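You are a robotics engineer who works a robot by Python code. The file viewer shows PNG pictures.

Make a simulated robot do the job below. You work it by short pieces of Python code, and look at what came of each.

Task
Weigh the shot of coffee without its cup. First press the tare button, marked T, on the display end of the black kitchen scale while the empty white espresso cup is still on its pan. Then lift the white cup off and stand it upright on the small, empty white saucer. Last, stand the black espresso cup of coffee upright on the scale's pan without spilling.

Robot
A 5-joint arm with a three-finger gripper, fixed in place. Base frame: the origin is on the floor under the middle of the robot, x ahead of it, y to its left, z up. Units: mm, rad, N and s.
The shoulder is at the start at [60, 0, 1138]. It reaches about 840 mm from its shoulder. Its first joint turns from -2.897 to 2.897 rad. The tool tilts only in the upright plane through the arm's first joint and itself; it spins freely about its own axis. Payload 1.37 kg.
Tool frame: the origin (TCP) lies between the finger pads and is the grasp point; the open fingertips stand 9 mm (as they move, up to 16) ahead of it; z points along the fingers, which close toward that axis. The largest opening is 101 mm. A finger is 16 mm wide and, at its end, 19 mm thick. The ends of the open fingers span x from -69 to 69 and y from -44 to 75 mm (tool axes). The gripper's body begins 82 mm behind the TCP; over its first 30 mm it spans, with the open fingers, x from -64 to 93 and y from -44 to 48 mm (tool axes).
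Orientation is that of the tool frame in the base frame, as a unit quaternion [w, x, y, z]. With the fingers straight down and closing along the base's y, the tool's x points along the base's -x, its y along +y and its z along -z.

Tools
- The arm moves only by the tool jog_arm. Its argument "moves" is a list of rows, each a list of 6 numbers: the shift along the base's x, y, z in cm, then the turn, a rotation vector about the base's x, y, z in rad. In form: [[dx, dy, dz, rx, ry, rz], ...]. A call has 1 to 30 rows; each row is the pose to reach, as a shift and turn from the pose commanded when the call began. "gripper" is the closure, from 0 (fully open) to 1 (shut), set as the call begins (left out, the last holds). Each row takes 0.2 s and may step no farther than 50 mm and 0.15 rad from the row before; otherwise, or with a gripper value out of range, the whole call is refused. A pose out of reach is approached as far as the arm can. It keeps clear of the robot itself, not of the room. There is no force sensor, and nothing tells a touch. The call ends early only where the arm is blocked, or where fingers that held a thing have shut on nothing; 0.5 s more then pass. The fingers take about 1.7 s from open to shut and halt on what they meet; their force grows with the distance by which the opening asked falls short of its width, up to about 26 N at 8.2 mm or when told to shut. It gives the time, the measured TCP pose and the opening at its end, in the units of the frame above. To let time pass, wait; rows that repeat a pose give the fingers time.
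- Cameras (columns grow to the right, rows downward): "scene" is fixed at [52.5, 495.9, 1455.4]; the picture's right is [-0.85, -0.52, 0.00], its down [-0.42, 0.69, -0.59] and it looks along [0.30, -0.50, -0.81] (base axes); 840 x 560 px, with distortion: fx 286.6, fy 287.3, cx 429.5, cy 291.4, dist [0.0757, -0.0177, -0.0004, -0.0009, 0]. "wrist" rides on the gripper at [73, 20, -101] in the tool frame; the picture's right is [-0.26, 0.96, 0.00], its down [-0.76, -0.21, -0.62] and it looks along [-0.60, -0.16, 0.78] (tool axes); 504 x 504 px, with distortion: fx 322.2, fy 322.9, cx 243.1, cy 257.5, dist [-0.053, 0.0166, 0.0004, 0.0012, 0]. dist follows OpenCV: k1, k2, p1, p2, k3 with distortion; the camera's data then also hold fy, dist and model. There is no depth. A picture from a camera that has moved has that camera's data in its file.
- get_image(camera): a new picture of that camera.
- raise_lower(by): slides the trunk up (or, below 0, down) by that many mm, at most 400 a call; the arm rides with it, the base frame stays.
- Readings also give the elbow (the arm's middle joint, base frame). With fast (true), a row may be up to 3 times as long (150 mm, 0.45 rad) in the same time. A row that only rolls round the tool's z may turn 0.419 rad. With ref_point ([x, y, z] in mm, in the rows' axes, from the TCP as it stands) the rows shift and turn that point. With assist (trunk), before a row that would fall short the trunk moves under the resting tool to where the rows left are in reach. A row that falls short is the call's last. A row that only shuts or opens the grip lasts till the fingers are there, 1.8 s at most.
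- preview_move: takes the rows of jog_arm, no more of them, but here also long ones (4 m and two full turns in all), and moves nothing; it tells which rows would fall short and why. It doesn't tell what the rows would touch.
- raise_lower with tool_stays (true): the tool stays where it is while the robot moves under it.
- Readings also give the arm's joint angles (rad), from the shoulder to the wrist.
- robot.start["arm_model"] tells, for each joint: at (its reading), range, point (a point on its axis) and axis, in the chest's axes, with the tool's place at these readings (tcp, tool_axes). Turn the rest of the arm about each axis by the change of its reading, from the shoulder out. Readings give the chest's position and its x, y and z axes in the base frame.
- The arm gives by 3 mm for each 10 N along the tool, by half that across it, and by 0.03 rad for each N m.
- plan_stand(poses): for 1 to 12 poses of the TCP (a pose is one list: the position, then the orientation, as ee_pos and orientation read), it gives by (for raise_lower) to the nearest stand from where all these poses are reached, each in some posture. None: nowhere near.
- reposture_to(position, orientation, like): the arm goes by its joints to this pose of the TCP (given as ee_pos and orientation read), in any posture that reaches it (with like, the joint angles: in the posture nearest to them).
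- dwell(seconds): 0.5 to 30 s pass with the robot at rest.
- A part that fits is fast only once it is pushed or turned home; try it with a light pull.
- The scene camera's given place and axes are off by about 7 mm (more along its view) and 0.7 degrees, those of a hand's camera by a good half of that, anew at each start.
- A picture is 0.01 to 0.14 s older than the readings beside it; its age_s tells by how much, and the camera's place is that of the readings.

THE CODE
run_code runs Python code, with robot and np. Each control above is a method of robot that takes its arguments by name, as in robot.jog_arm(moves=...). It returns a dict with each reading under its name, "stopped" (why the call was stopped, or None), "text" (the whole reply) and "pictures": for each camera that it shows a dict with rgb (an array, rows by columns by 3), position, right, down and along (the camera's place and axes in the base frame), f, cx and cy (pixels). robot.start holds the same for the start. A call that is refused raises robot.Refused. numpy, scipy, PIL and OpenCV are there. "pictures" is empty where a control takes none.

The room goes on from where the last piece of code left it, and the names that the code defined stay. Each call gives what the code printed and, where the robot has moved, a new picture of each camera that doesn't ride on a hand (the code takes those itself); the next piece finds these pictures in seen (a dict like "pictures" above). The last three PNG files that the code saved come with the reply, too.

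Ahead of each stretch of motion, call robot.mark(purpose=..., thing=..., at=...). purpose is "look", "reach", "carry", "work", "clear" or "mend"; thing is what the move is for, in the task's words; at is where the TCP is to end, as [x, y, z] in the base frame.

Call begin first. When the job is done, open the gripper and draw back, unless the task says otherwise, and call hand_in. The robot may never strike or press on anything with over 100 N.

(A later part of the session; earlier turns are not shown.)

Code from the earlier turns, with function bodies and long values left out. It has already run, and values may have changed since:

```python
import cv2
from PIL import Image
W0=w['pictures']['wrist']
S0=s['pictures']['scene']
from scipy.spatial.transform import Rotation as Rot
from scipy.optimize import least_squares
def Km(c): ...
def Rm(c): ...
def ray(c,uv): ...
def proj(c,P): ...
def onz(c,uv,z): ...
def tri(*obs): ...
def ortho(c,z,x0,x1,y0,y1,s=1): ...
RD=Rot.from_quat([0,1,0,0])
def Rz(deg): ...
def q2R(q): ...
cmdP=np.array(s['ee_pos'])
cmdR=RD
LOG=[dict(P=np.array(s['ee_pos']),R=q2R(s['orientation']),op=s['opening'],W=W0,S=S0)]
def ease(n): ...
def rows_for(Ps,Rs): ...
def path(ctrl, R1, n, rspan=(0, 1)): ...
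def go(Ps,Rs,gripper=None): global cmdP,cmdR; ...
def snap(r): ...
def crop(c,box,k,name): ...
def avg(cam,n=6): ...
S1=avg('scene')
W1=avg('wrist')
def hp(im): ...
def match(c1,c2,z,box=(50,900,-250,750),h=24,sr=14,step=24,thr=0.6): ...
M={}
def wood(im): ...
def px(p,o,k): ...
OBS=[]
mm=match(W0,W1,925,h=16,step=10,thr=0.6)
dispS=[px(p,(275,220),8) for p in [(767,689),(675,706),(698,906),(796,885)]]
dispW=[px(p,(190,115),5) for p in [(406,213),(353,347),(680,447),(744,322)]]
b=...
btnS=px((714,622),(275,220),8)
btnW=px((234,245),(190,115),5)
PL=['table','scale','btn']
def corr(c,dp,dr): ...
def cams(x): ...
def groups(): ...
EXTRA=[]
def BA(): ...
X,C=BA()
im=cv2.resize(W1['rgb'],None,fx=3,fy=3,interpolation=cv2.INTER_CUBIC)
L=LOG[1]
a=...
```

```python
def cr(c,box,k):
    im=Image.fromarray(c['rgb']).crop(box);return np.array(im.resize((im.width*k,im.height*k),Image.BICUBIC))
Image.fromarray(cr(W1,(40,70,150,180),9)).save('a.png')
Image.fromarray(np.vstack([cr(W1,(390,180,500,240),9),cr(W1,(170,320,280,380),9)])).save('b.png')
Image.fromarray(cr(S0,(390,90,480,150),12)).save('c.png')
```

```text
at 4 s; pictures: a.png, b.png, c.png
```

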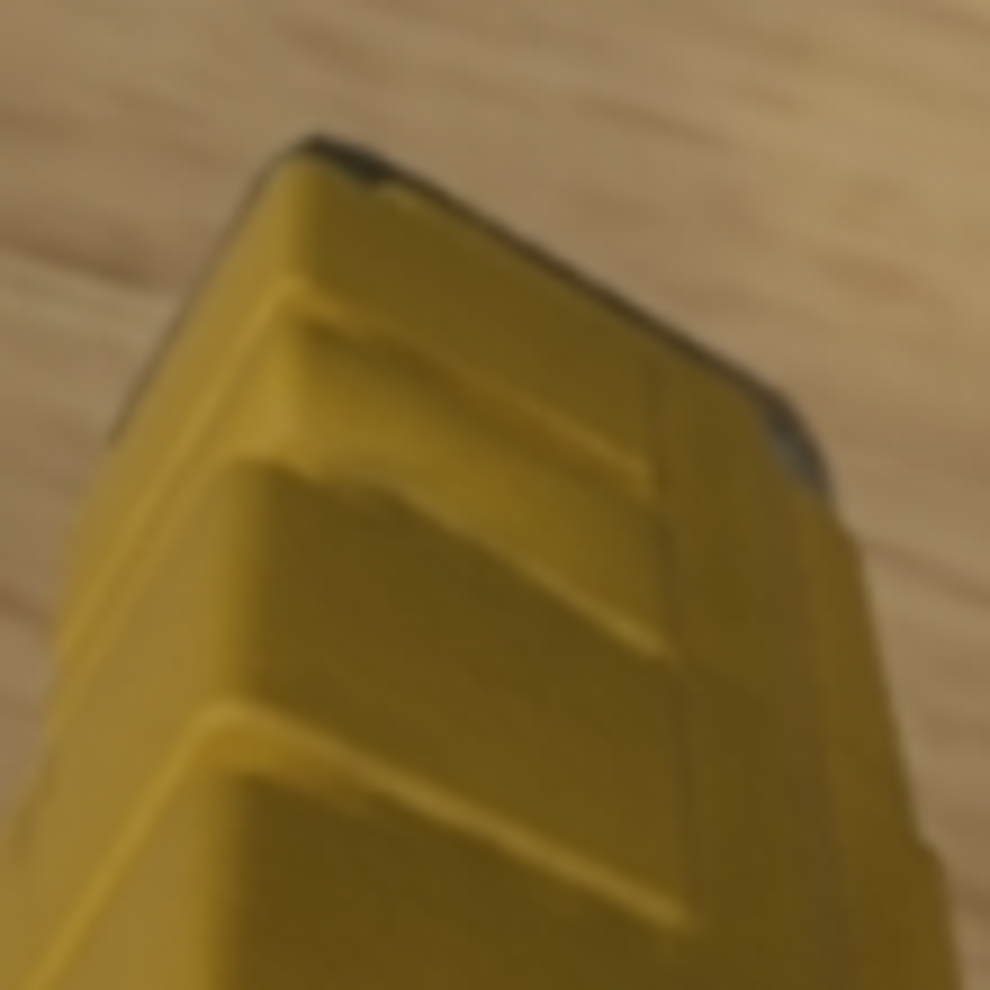

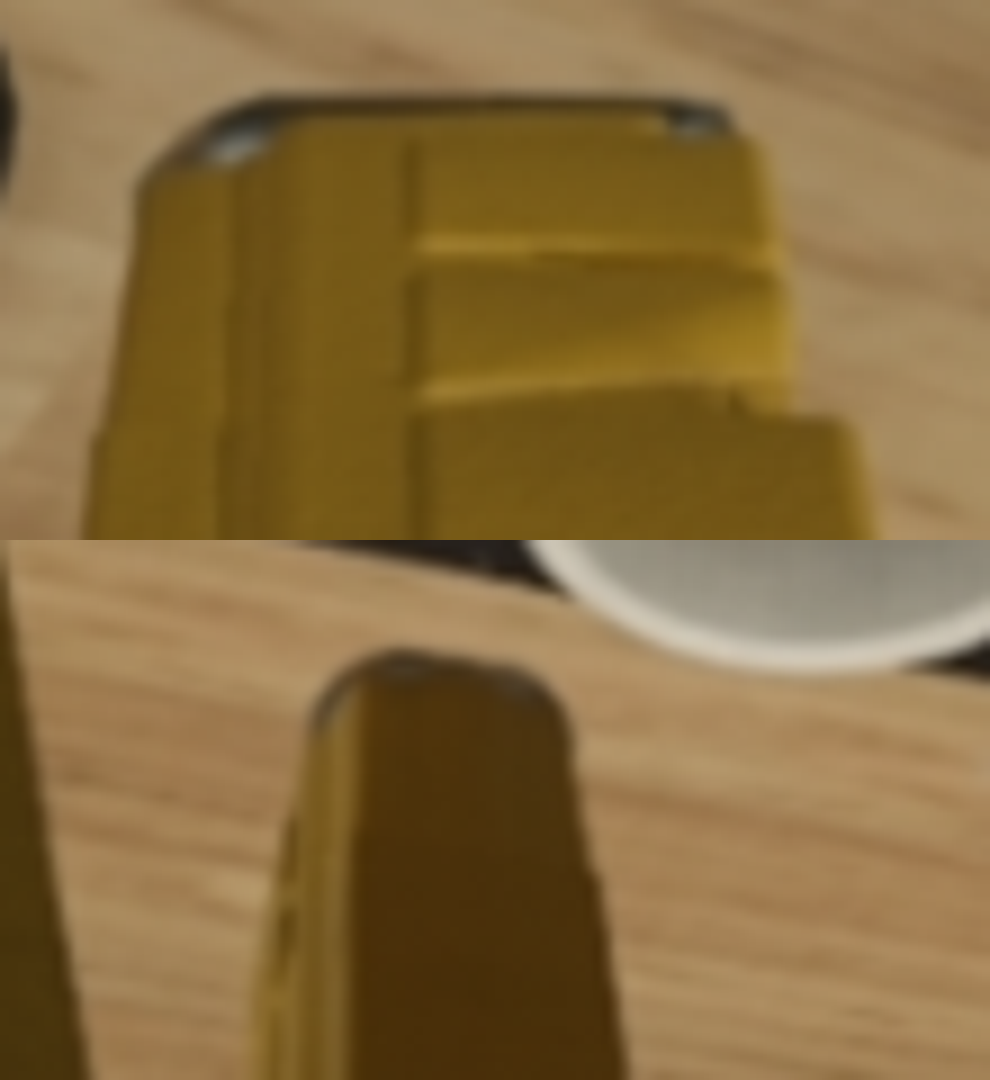

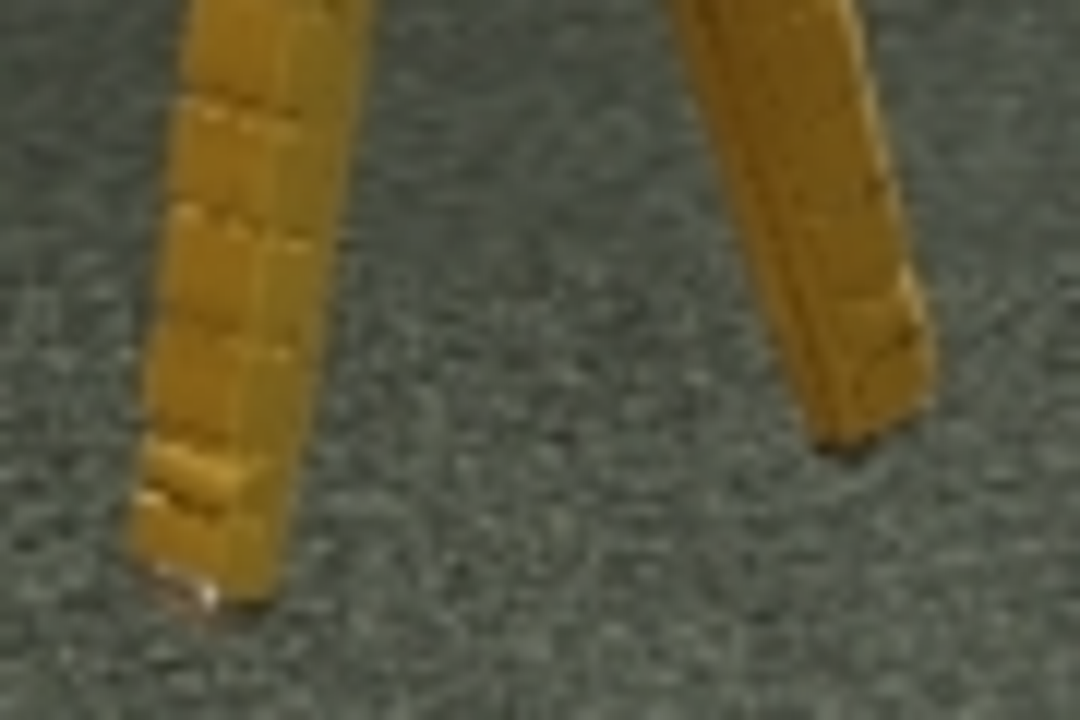

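```python
pa=lambda p:px(p,(40,70),9);pb=lambda p:px(p,(390,180),9);pc=lambda p:px((p[0],p[1]-540),(170,320),9);p3=lambda p:px(p,(0,0),3)
# feature: list of (camera, log index, uv, finger angle, side)
FF={'outer':[(1,1,pa((315,135)),330,1),(1,1,pb((725,105)),90,-1)],
    'inner':[(1,1,pa((785,395)),330,1),(1,1,pb((270,97)),90,-1),(1,1,pc((385,650)),210,1),(1,1,pc((525,668)),210,-1)],
    'j1':[(1,1,pa((655,490)),330,1),(1,1,pb((415,250)),90,-1)],
    'j2':[(1,1,pa((672,660)),330,1),(1,1,pb((415,400)),90,-1)],
    'j3':[(1,1,pa((690,928)),330,1),(1,1,p3((1310,748)),90,-1)],
    'j4':[(1,1,p3((360,638)),330,1),(1,1,p3((1311,848)),90,-1)],
    'j5':[(1,1,p3((368,772)),330,1),(1,1,p3((1315,960)),90,-1)],
    'j6':[(1,1,p3((386,958)),330,1),(1,1,p3((1320,1112)),90,-1)]}
def toolpose(x,i):
    e=x[15+6*i:21+6*i]
    if len(e)<6:e=np.zeros(6)
    L=LOG[i];dR=Rot.from_rotvec(e[3:]);c=L['W']['position']
    return c+e[:3]+dR.apply(L['P']-c),dR*L['R']
def ffit(x,C,show=False):
    out=[]
    for nm,ob in FF.items():
        O=[];D=[]
        for cam,i,uv,a,sd in ob:
            P,R=toolpose(x,i);T=(R*Rz(a)).inv();m=np.array([1,sd,1])
            O.append(T.apply(C[cam]['position']-P)*m);D.append(T.apply(ray(C[cam],uv))*m)
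        A=sum(np.eye(3)-np.outer(d,d) for d in D);b=sum((np.eye(3)-np.outer(d,d))@o for o,d in zip(O,D));Q=np.linalg.solve(A,b)
        e=np.concatenate([np.cross(Q-o,d)/np.linalg.norm(Q-o)*310/1.0 for o,d in zip(O,D)]);out.append(e)
        if nm=='inner': out.append([(Q[2]-8.7)/0.8])
        if show: print(nm,Q,np.abs(e).max().round(2))
    return np.concatenate(out)
ffit(X,C,True)
EXTRA[:]=[ffit];X,C=BA();ffit(X,C,True)
print('btn',onz(C[1],btnW,X[14]))
```

```text
outer [76.542 11.018 -8.667] 0.59
inner [65.455  4.91   9.785] 5.92
j1 [ 63.246  11.821 -14.387] 0.38
j2 [ 59.677  11.9   -22.485] 0.0
j3 [ 55.128  11.829 -33.047] 0.1
j4 [ 50.037  11.838 -44.754] 0.05
j5 [ 45.597  11.781 -55.503] 0.04
j6 [ 40.609  12.243 -67.496] 0.42
scene [ 3.493  4.19  -2.468] [-1.041  0.336  0.554] wrist [ 2.352 -4.185 -1.248] [0.189 0.036 0.066] planes [915.283 929.791 931.993] [3.824 3.645 3.949] rms 0.38930141401985296
outer [79.739  4.204  0.57 ] 0.42
inner [65.225  4.279  8.765] 1.18
j1 [65.139  4.998 -5.573] 0.22
j2 [ 61.224   5.037 -14.432] 0.17
j3 [ 56.225   4.89  -26.002] 0.09
j4 [ 50.616   4.826 -38.858] 0.27
j5 [ 45.712   4.692 -50.69 ] 0.2
j6 [ 40.188   5.123 -63.925] 0.16
btn [368.76  259.457 931.993]
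at 4 s; pictures: none, as the robot has not moved
```

```python
cmdP=cmdP+np.array([2.6,-1.1,-0.3])
btn=onz(C[1],btnW,X[14])
T=btn-(Rz(78)*RD).apply([0,63,9])+[0,0,12]
print(T)
robot.mark(purpose='reach',thing='tare button of the scale',at=T.round(1).tolist())
Ps,Rs=path([T+[0,0,85],T],Rz(78)*RD,9)
r=go(Ps,Rs)
def snap(r):
    W=avg('wrist',4);S=avg('scene',4)
    LOG.append(dict(P=np.array(r['ee_pos']),R=q2R(r['orientation']),op=r['opening'],W=W,S=S))
    Image.fromarray(W['rgb']).resize((1008,1008),Image.LANCZOS).save('w.png')
    return W,S
W2,S2=snap(r)
crop(S2,(275,220,405,365),8,'b.png')
```

```text
[430.383 246.359 952.993]
clock: 6.4
ee_pos: [429.7, 246.9, 952.4]
orientation: [0.0, -0.631, 0.776, -0.001]
opening: 98.4
joint angles: [-0.585, 0.723, 0.0, 1.735, 0.0, 0.681, -0.78]
elbow: [269.8, 138.5, 1369.0]
joints allow a turn about the tool's z of: [3.665, -2.094]
trunk travel left (down, up): [-537.0, 53.0]
chest position: [0.4, 1.3, 1139.3]
chest axes: [[1.0, 0.0, 0.0], [0.0, 1.0, -0.0014], [0.0, 0.0014, 1.0]]
stopped None cmd [430.383 246.359 952.993] err [-0.683  0.541 -0.593] [-0.002 -0.001  0.004]
at 6 s; pictures: scene, w.png, b.png
```

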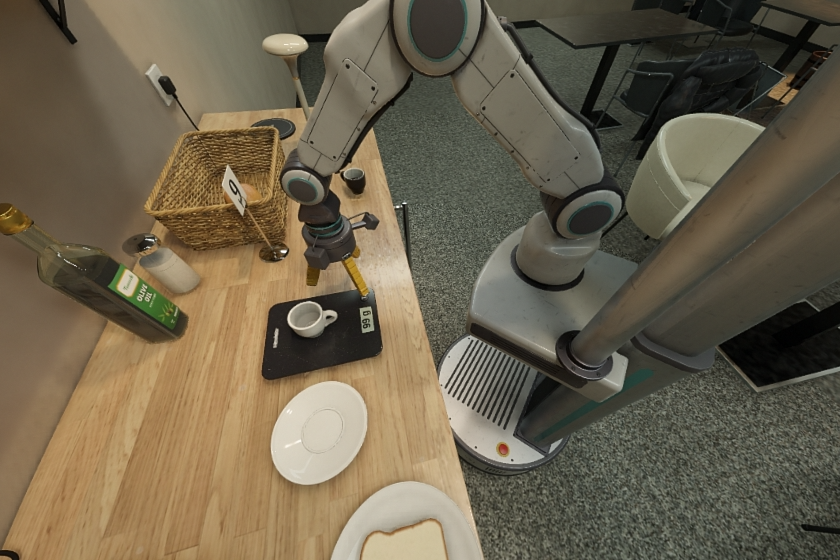

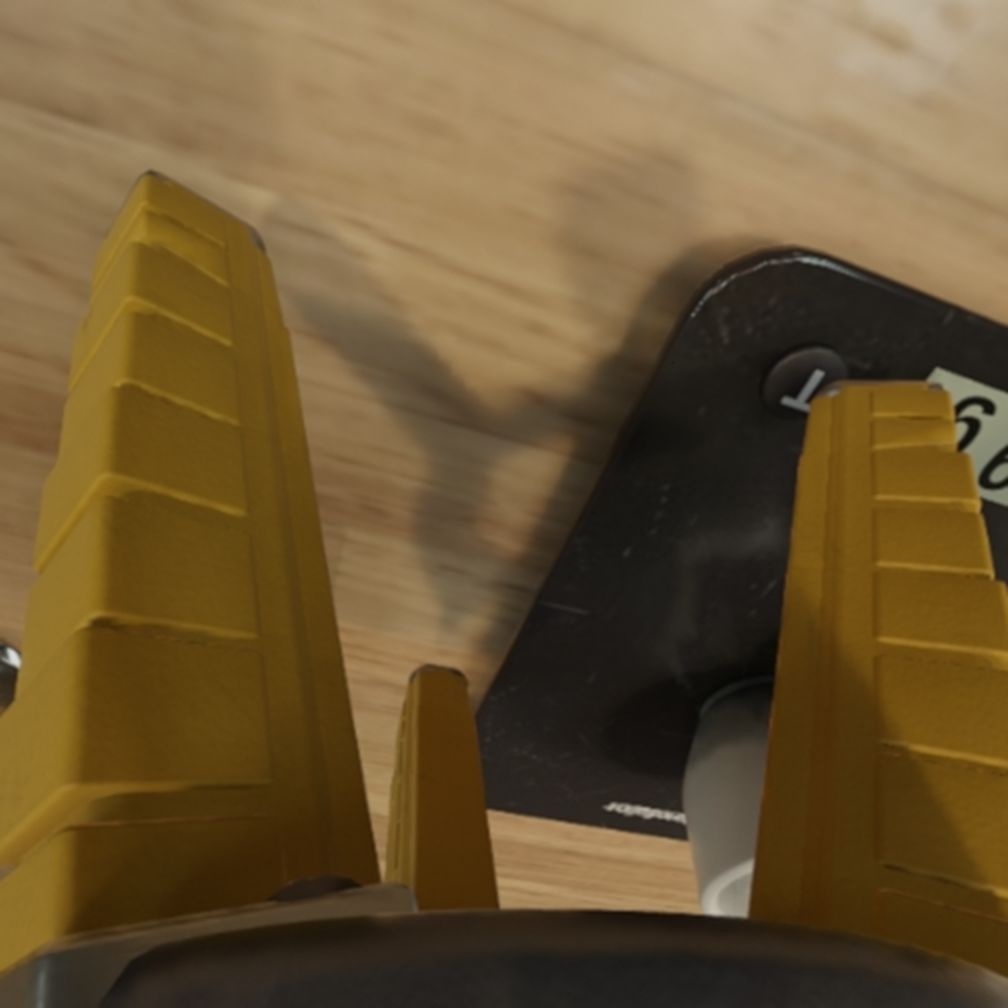

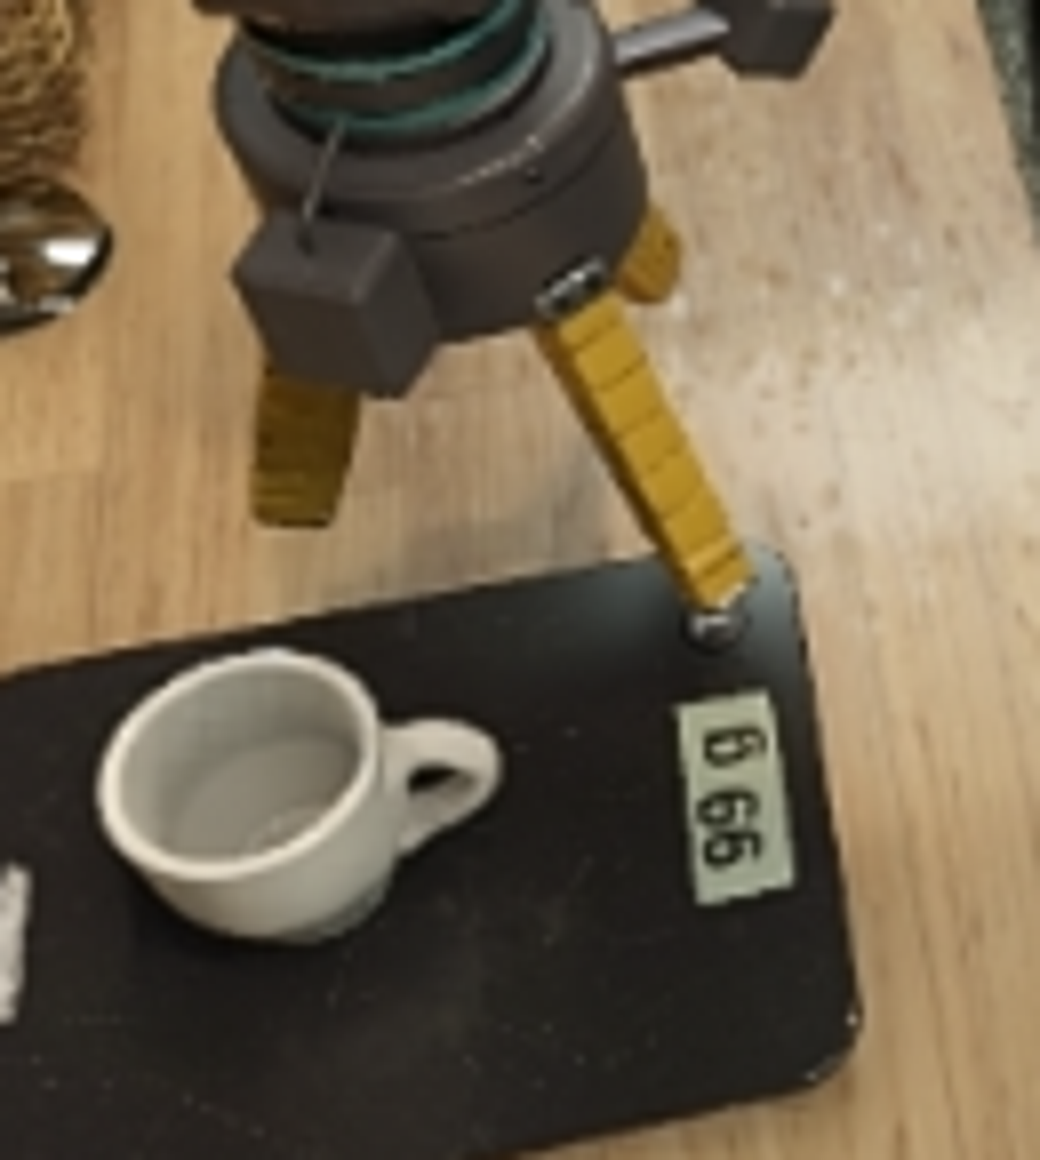

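```python
crop(W2,(360,150,504,270),8,'a.png')
C=cams(X)
for a,b in ((1,2),(0,2),('S',2)):
    mm=match(C[a],C[b],X[12],box=(250,600,50,420),h=16,step=10,thr=0.65,sr=8);print(a,b,len(mm),[(o[3],np.round(o[4],1)) for o in mm[::max(1,len(mm)//5)]])
    M[(a,b)]=mm
print(proj(C[2],btn), (proj(C[2],btn)+.5-[360,150])*8)
box=(330,420,215,330)
Image.fromarray(np.hstack([ortho(C[1],X[13],*box,5),ortho(C[2],X[13],*box,5)])).save('c.png')
```

```text
1 2 0 []
0 2 2 [((416, 206), array([ 0.2, -1.3])), ((406, 206), array([-2.2,  1.6]))]
S 2 0 []
[401.033 193.265] [332.262 350.124]
at 6 s; pictures: a.png, c.png
```

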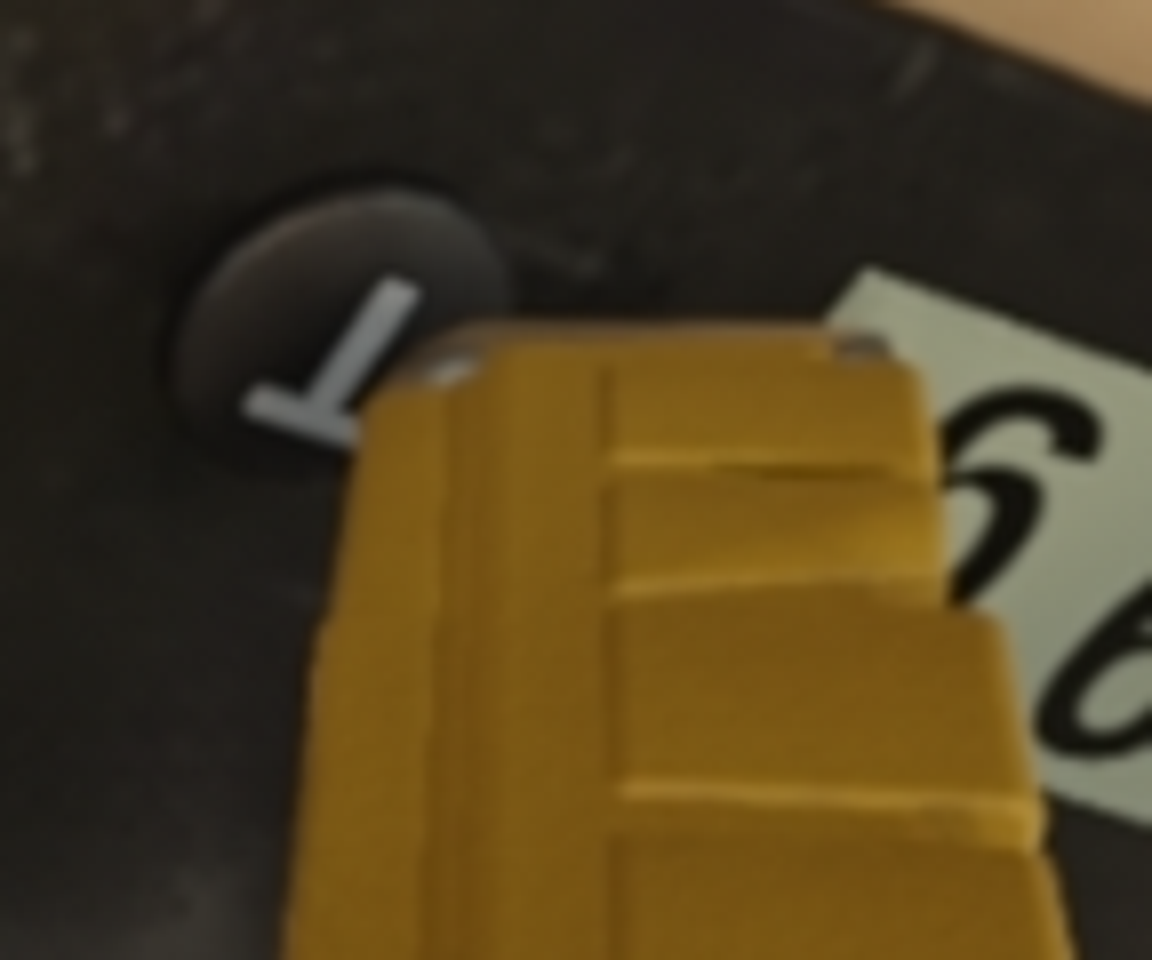

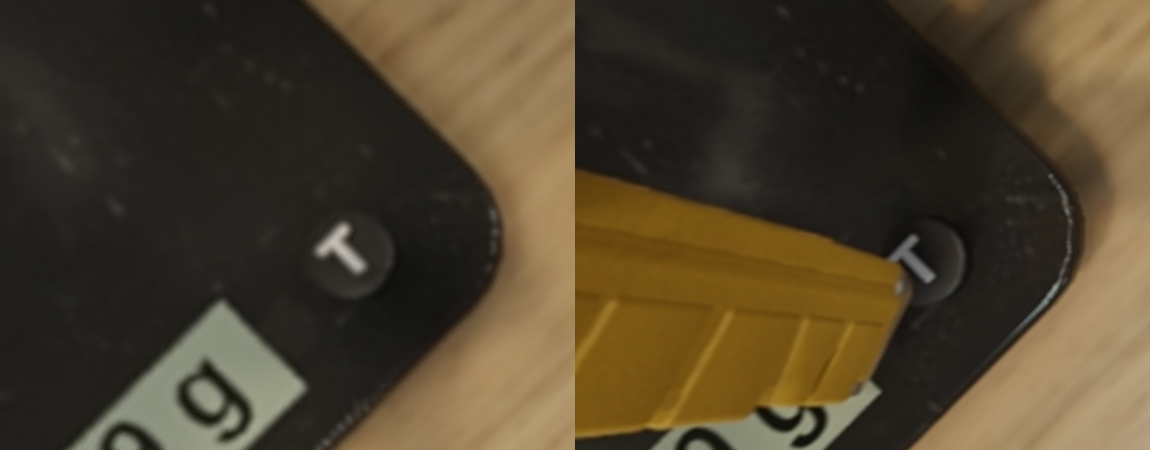

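```python
p2=lambda p:px(p,(360,150),8);p1=lambda p:px(p,(190,115),5);ps=lambda p:px(p,(275,220),8)
OBS[:]=[o for o in OBS if o[4]!='btn']
OBS.append((1,dispW[0],2,p2((867,265)),'scale',0.4))
for a,b in (((366,151),(941-575,154)),((209,10),(785-575,16)),((116,207),(116,207))[:0]) [:2]:
    ua=proj(C[1],(420-a[1]/5,330-a[0]/5,X[13]));ub=proj(C[2],(420-b[1]/5,330-b[0]/5,X[13]));OBS.append((1,ua,2,ub,'scale',0.7))
OBS.append((1,p1((242,221)),2,p2((404,281)),'btn',0.4))
OBS.append((1,p1((203,263)),2,p2((247,396)),'btn',0.4))
OBS.append((1,p1((229,270)),2,p2((311,416)),'btn',0.4))
OBS.append(('S',ps((700,624)),1,p1((229,270)),'btn',0.6))
FF['outer']+= [('S',1,ps((918,420)),90,1),('S',1,ps((969,384)),90,-1),('S',2,ps((714,612)),90,1),('S',2,ps((757,581)),90,-1)]
X,C=BA();ffit(X,C,True)
btn=onz(C[2],p2((354,353)),X[14]);print('btn',btn, onz(C[1],btnW,X[13]+1))
P,R=toolpose(X,2);print('in tool',R.inv().apply(btn-P),P)
```

```text
scene [ 3.526  5.357 -2.908] [-1.078  0.372  0.525] wrist [ 2.093 -3.812 -1.07 ] [0.184 0.06  0.093] planes [914.679 929.297 932.474] [1.532 1.286 1.33 ] rms 0.41435504833507253
outer [77.982  7.023 -3.982] 1.5
inner [65.04   4.351  8.736] 1.72
j1 [64.617  6.016 -7.095] 0.16
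j2 [ 60.768   6.053 -15.797] 0.22
j3 [ 55.856   5.905 -27.16 ] 0.15
j4 [ 50.343   5.838 -39.787] 0.32
j5 [ 45.524   5.704 -51.409] 0.25
j6 [ 40.095   6.127 -64.409] 0.13
btn [368.085 259.853 932.474] [368.477 260.322 930.297]
in tool [-0.227 63.497 19.951] [430.163 246.709 952.561]
at 6 s; pictures: none, as the robot has not moved
```

```python
T=cmdP+[-0.5,0,-15]
robot.mark(purpose='work',thing='tare button of the scale',at=T.round(1).tolist())
Ps,Rs=path([T],cmdR,4)
r=go(Ps,Rs)
Wp=avg('wrist',2);Sp=avg('scene',2)
crop(Wp,(360,150,504,270),8,'a.png');crop(Sp,(275,220,405,365),8,'b.png')
```

```text
clock: 7.4
ee_pos: [429.8, 246.1, 937.7]
orientation: [0.001, -0.63, 0.776, 0.0]
opening: 98.8
joint angles: [-0.585, 0.75, 0.0, 1.742, 0.0, 0.648, -0.78]
elbow: [275.0, 141.6, 1360.6]
joints allow a turn about the tool's z of: [3.665, -2.094]
trunk travel left (down, up): [-537.0, 53.0]
chest position: [0.4, 1.4, 1139.3]
chest axes: [[1.0, 0.0, 0.0], [0.0, 1.0, -0.0015], [0.0, 0.0015, 1.0]]
stopped None cmd [429.883 246.359 937.993] err [-0.083 -0.259 -0.293] [ 0.001 -0.002  0.002]
at 7 s; pictures: scene, a.png, b.png
```

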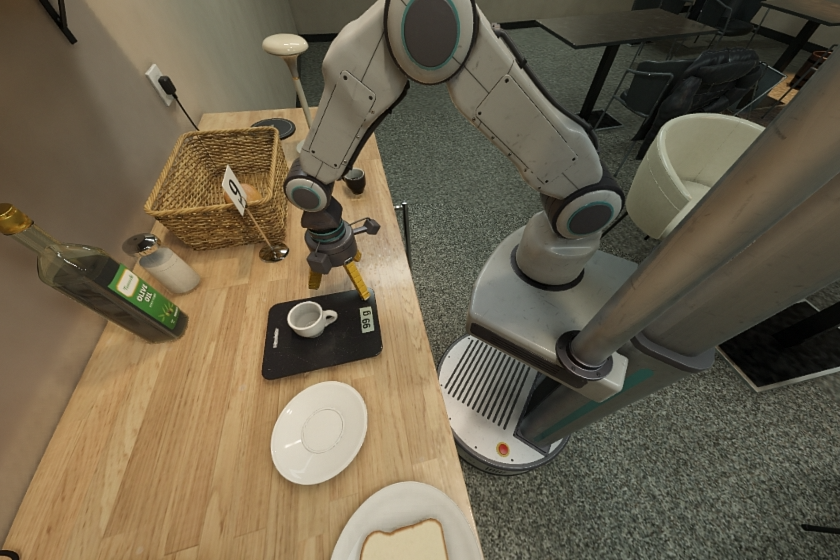

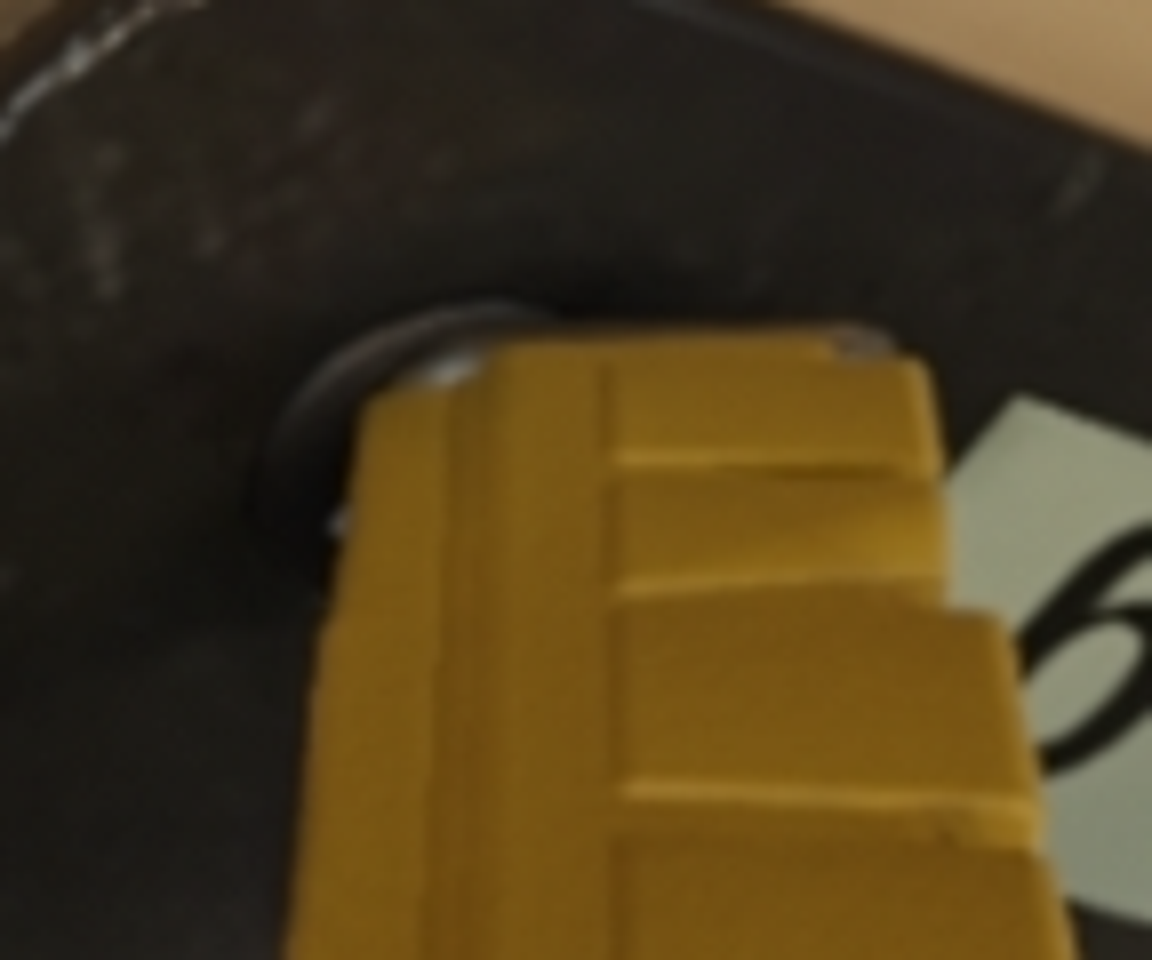

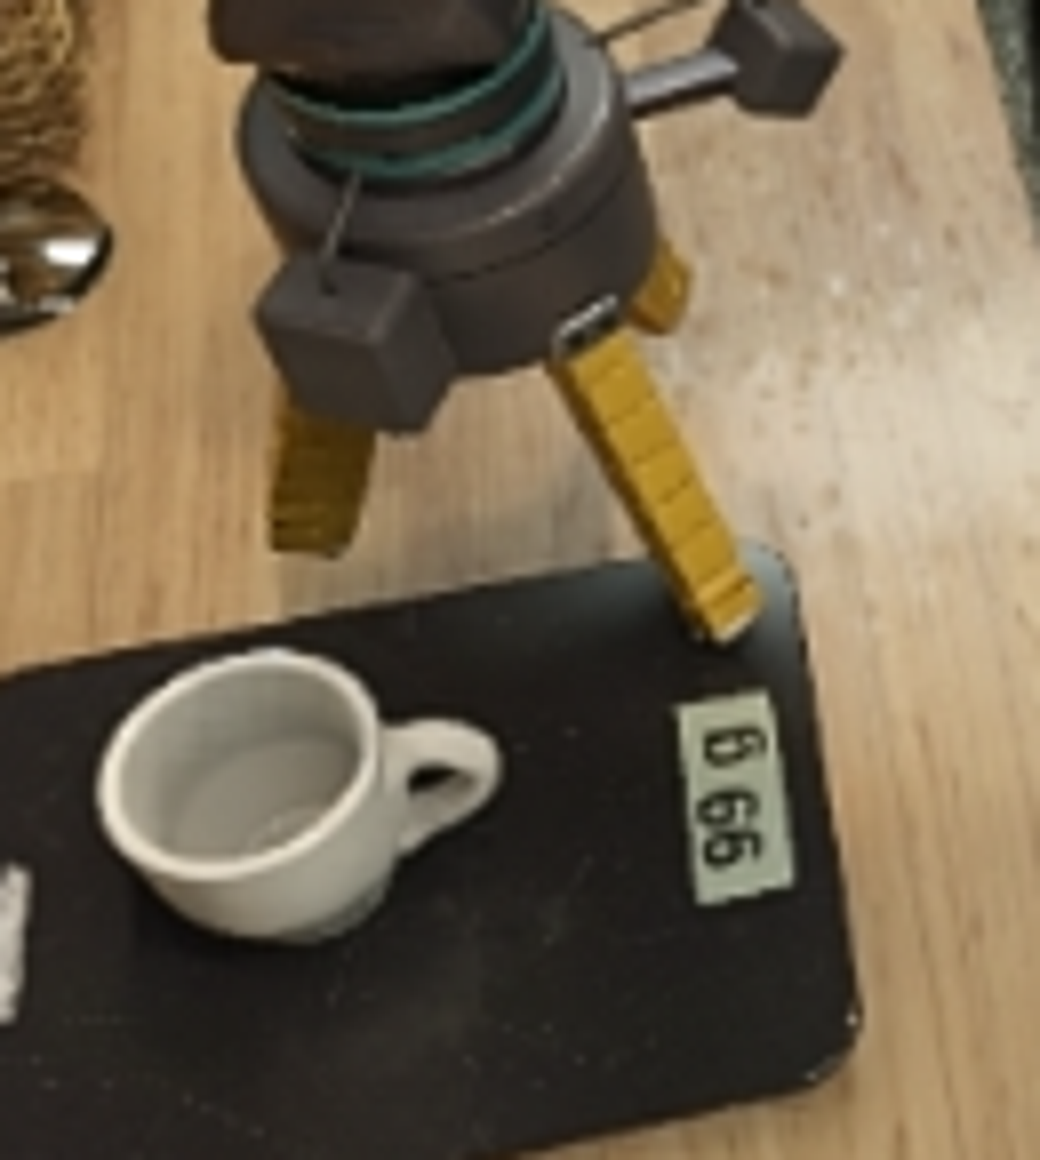

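```python
LOG.append(dict(P=np.array(r['ee_pos']),R=q2R(r['orientation']),op=r['opening'],W=Wp,S=Sp))
Wq=avg('wrist',6);Sq=avg('scene',2);print(robot.get_image(camera='scene').keys())
crop(Wq,(330,120,504,270),7,'a.png')
pts2=[(867,265),(915,70),(20,130),(119,119)];pts3=[(1020,393),(1080,182),(101,245),(208,238)]
Pw=onz(C[2],[p2(p) for p in pts2],X[13])
Tend=onz(C[2],p2((243,410)),X[14])
for dz in (12,13,14,15,16):
    c=corr(C[2],np.array([0,0,-dz]),np.zeros(3))
    print(dz,((proj(c,Pw)+.5-[360,150])*8-pts3).ravel().round(0),[((proj(c,Tend-[0,0,k])+.5-[360,150])*8).round(0) for k in (0,1,2,3)])
```

```text
dict_keys(['stopped', 'text', 'taken', 'pictures'])
12 [-21. -20. -22. -14.  -8. -13.  -8. -18.] [array([328., 528.]), array([321., 517.]), array([313., 507.]), array([306., 497.])]
13 [-10. -11.  -9.  -5.  -2.  -4.  -1.  -9.] [array([336., 538.]), array([328., 528.]), array([321., 517.]), array([313., 507.])]
14 [ 2. -1.  4.  4.  5.  5.  6.  0.] [array([344., 549.]), array([336., 538.]), array([328., 528.]), array([321., 517.])]
15 [14.  9. 17. 13. 12. 15. 14. 10.] [array([351., 560.]), array([344., 549.]), array([336., 538.]), array([328., 528.])]
16 [27. 19. 31. 22. 19. 24. 22. 19.] [array([359., 571.]), array([351., 560.]), array([344., 549.]), array([336., 538.])]
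at 7 s; pictures: a.png
```

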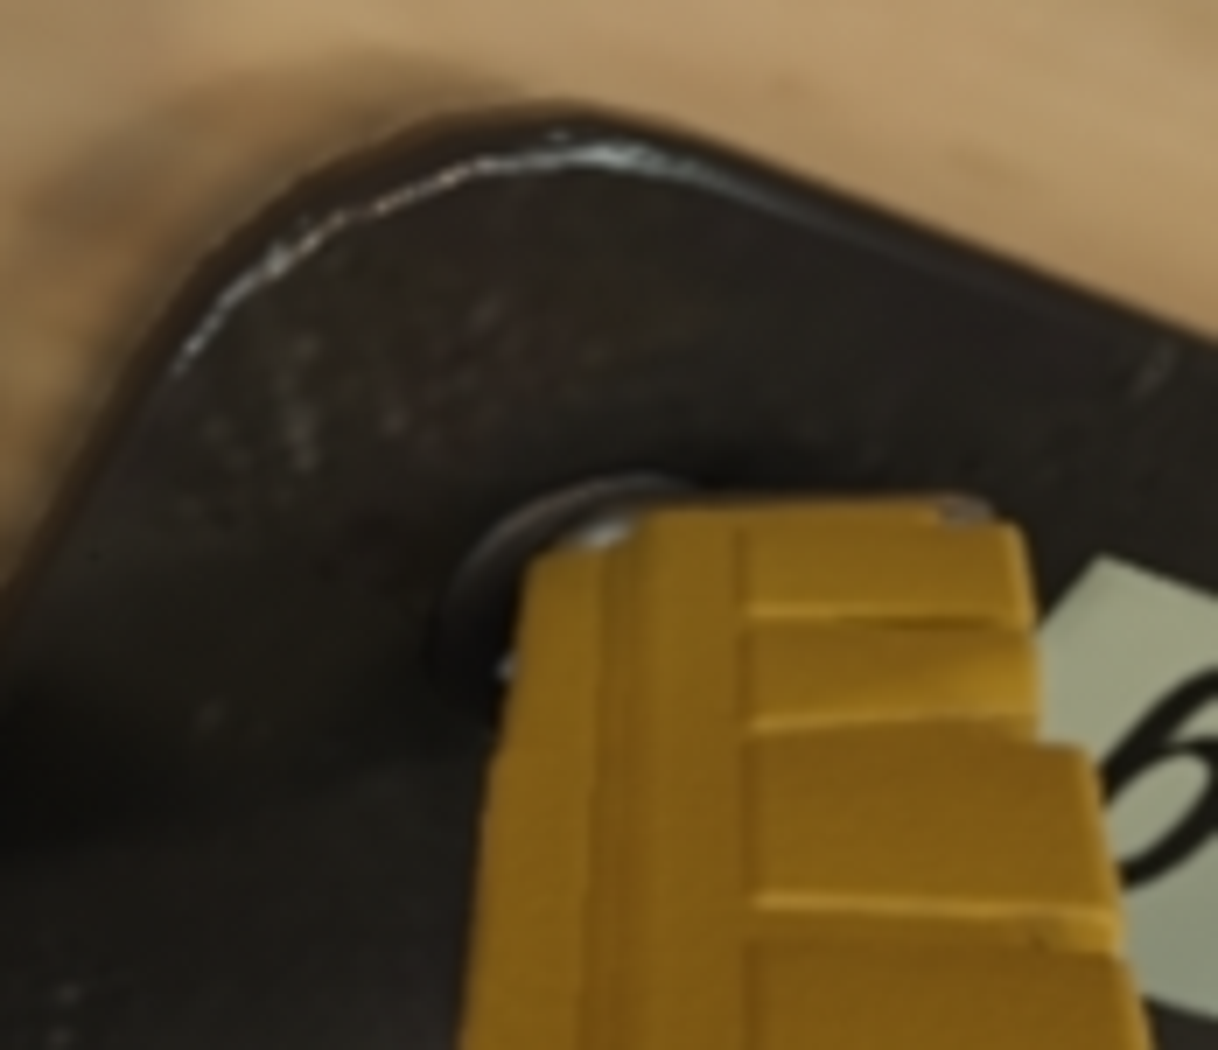

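```python
T=cmdP+[0,0,-2]
robot.mark(purpose='work',thing='tare button of the scale',at=T.round(1).tolist())
r=go([T],[cmdR])
Wp2=avg('wrist',3);Sp2=avg('scene',2)
crop(Wp2,(360,150,504,270),8,'a.png');crop(Sp2,(275,220,405,365),8,'b.png')
```

```text
clock: 7.9
ee_pos: [429.7, 245.8, 938.1]
orientation: [-0.002, -0.629, 0.777, -0.001]
opening: 98.8
joint angles: [-0.585, 0.754, 0.0, 1.738, 0.0, 0.653, -0.778]
elbow: [274.6, 142.6, 1361.2]
joints allow a turn about the tool's z of: [3.665, -2.094]
trunk travel left (down, up): [-537.0, 53.0]
chest position: [0.4, 1.3, 1139.4]
chest axes: [[1.0, 0.0, 0.0001], [0.0, 1.0, -0.0014], [-0.0001, 0.0014, 1.0]]
stopped None cmd [429.883 246.359 935.993] err [-0.183 -0.559  2.107] [-0.004  0.002 -0.   ]
at 8 s; pictures: scene, a.png, b.png
```

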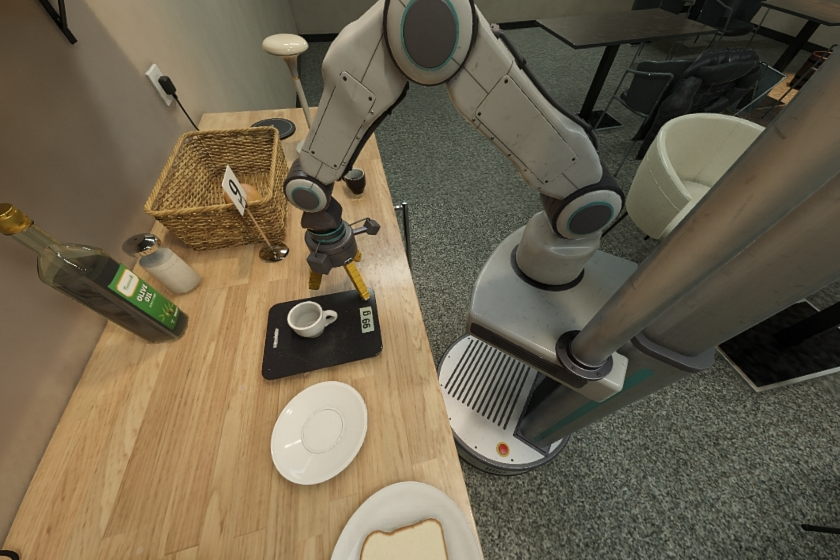

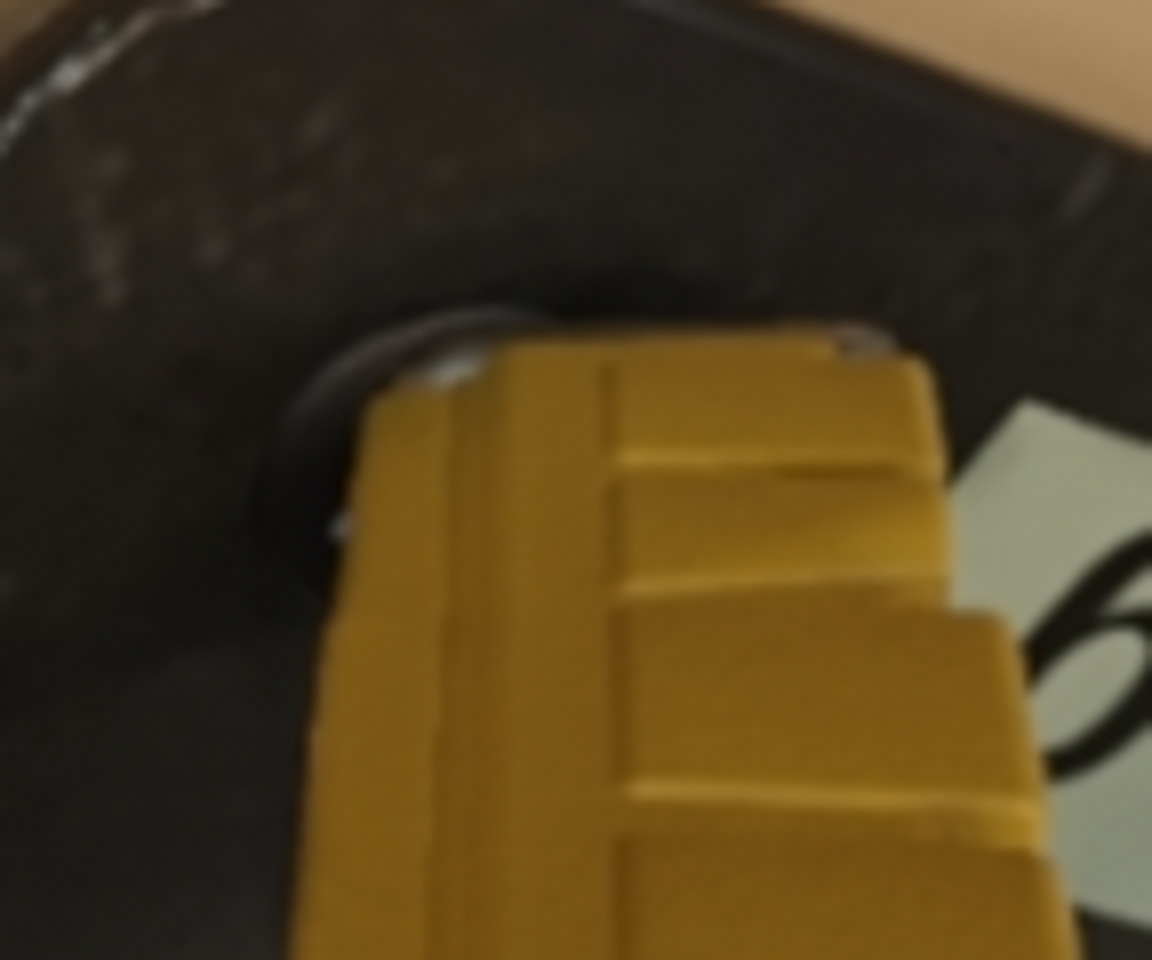

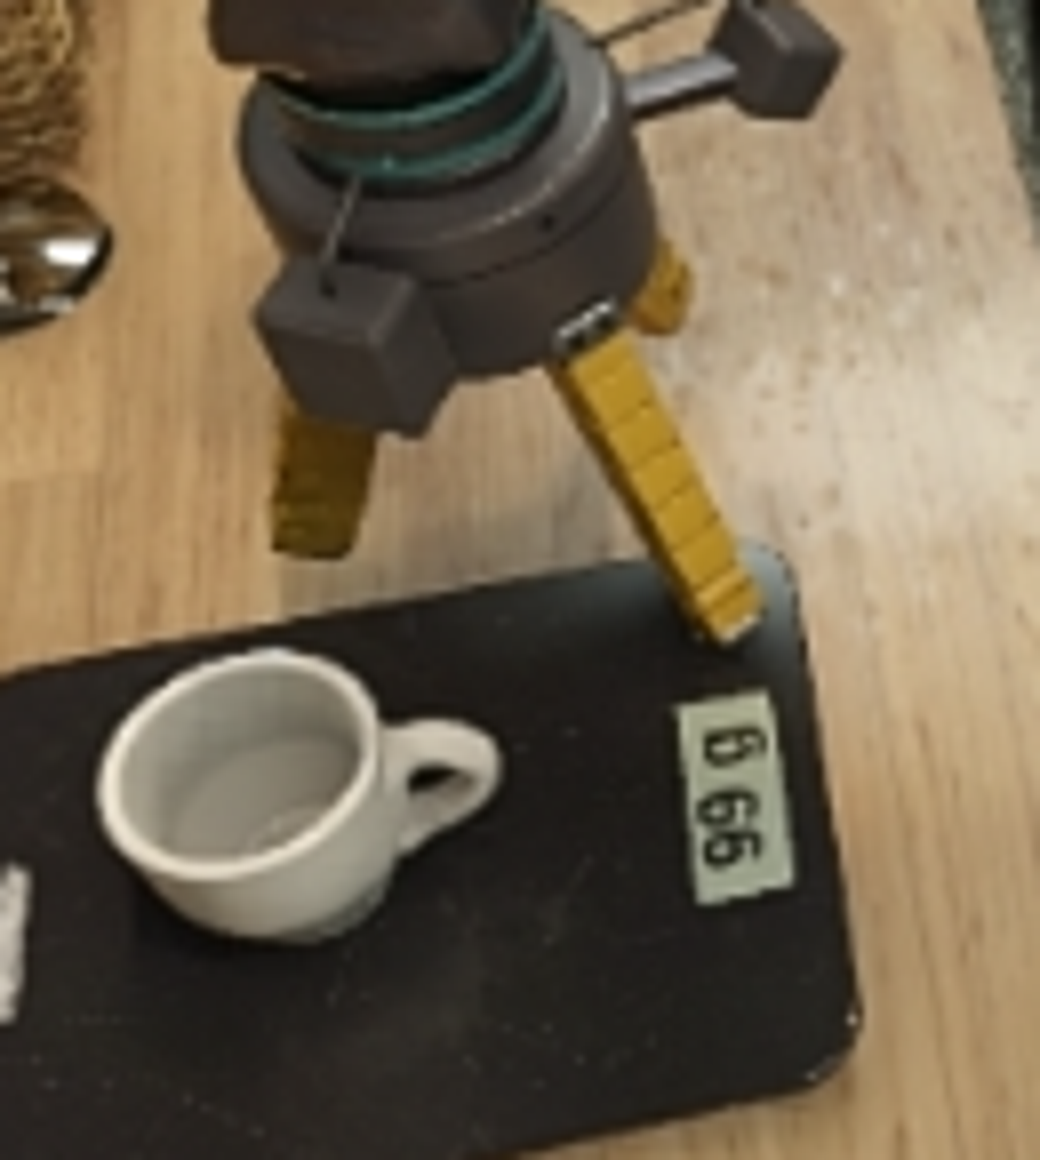

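```python
from scipy.ndimage import map_coordinates,gaussian_filter
from scipy.optimize import minimize
def circ(p,n=120,a0=0,a1=360):
    t=np.radians(np.linspace(a0,a1,n));return np.c_[p[0]+p[3]*np.cos(t),p[1]+p[3]*np.sin(t),np.full(n,p[2])]
def fitext(obs,p0):
    def res(p):
        o=[]
        for c,e in obs:
            uv=proj(c,circ(p,720));m=np.r_[uv.min(0),uv.max(0)]-np.array(e,float);o.append(m[~np.isnan(m)])
        return np.concatenate(o)
    o=least_squares(res,p0);print(o.x,o.fun.round(2));return o.x
def overlay(c,box,k,curves):
    im=cr(c,box,k).copy()
    for P in curves:
        uv=(proj(c,P)+.5-np.array(box[:2]))*k
        cv2.polylines(im,[(uv*16).round().astype(np.int32)],False,(255,0,0),1,cv2.LINE_AA,4)
    return im
C=cams(X)
wr=fitext([(C[1],p1((183,859))+p1((533,1099))),(C['S'],ps((96,647))+ps((381,881)))],[403,372,985,32])
pS=lambda p:px(p,(280,120),8);pW=lambda p:px(p,(0,0),2);p5=lambda p:px(p,(240,260),5)
br=fitext([(C[0],pW((502,594))+pW((586,654))),(C['S'],pS((507,382))+pS((680,482)))],[640,-45,975,28])
Pe=fitext([(C['S'],p5((153,603))+p5((637,1125))),(C[1],(p1((818,0))[0],np.nan,np.nan,np.nan))],[257,503,935,75])
Pi=fitext([(C['S'],p5((306,742))+p5((519,968))),(C[1],(p1((979,0))[0],np.nan,np.nan,np.nan))],[257,503,925,33])
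Image.fromarray(overlay(C[1],(200,230,410,360),5,[circ(wr),circ([wr[0],wr[1],X[13],18]),circ(Pe),circ(Pi)])).save('a.png')
Image.fromarray(np.hstack([overlay(C[0],(240,265,305,340),10,[circ(br),circ([br[0],br[1],X[12],15])]),overlay(C['S'],(325,145,390,220),10,[circ(br),circ([br[0],br[1],X[12],15])])])).save('b.png')
Image.fromarray(overlay(C[2],(300,310,420,480),6,[circ(wr),circ([wr[0],wr[1],X[13],18])]+[circ([wr[0],wr[1],wr[2]-d,wr[3]]) for d in (10,20,30)])).save('c.png')
```

```text
[403.636 373.649 983.667  31.473] [-0.03 -0.11  0.11  0.01 -0.15  0.29 -0.1  -0.38]
[648.278 -50.513 971.501  30.74 ] [-0.38  0.68  0.46 -0.38  0.21  0.43  0.2   0.06]
[260.305 498.4   927.541  76.011] [-0.38  0.42  0.42 -0.34 -0.  ]
[260.624 499.511 911.613  34.189] [ 0.05 -0.05 -0.05  0.04 -0.  ]
at 8 s; pictures: a.png, b.png, c.png
```

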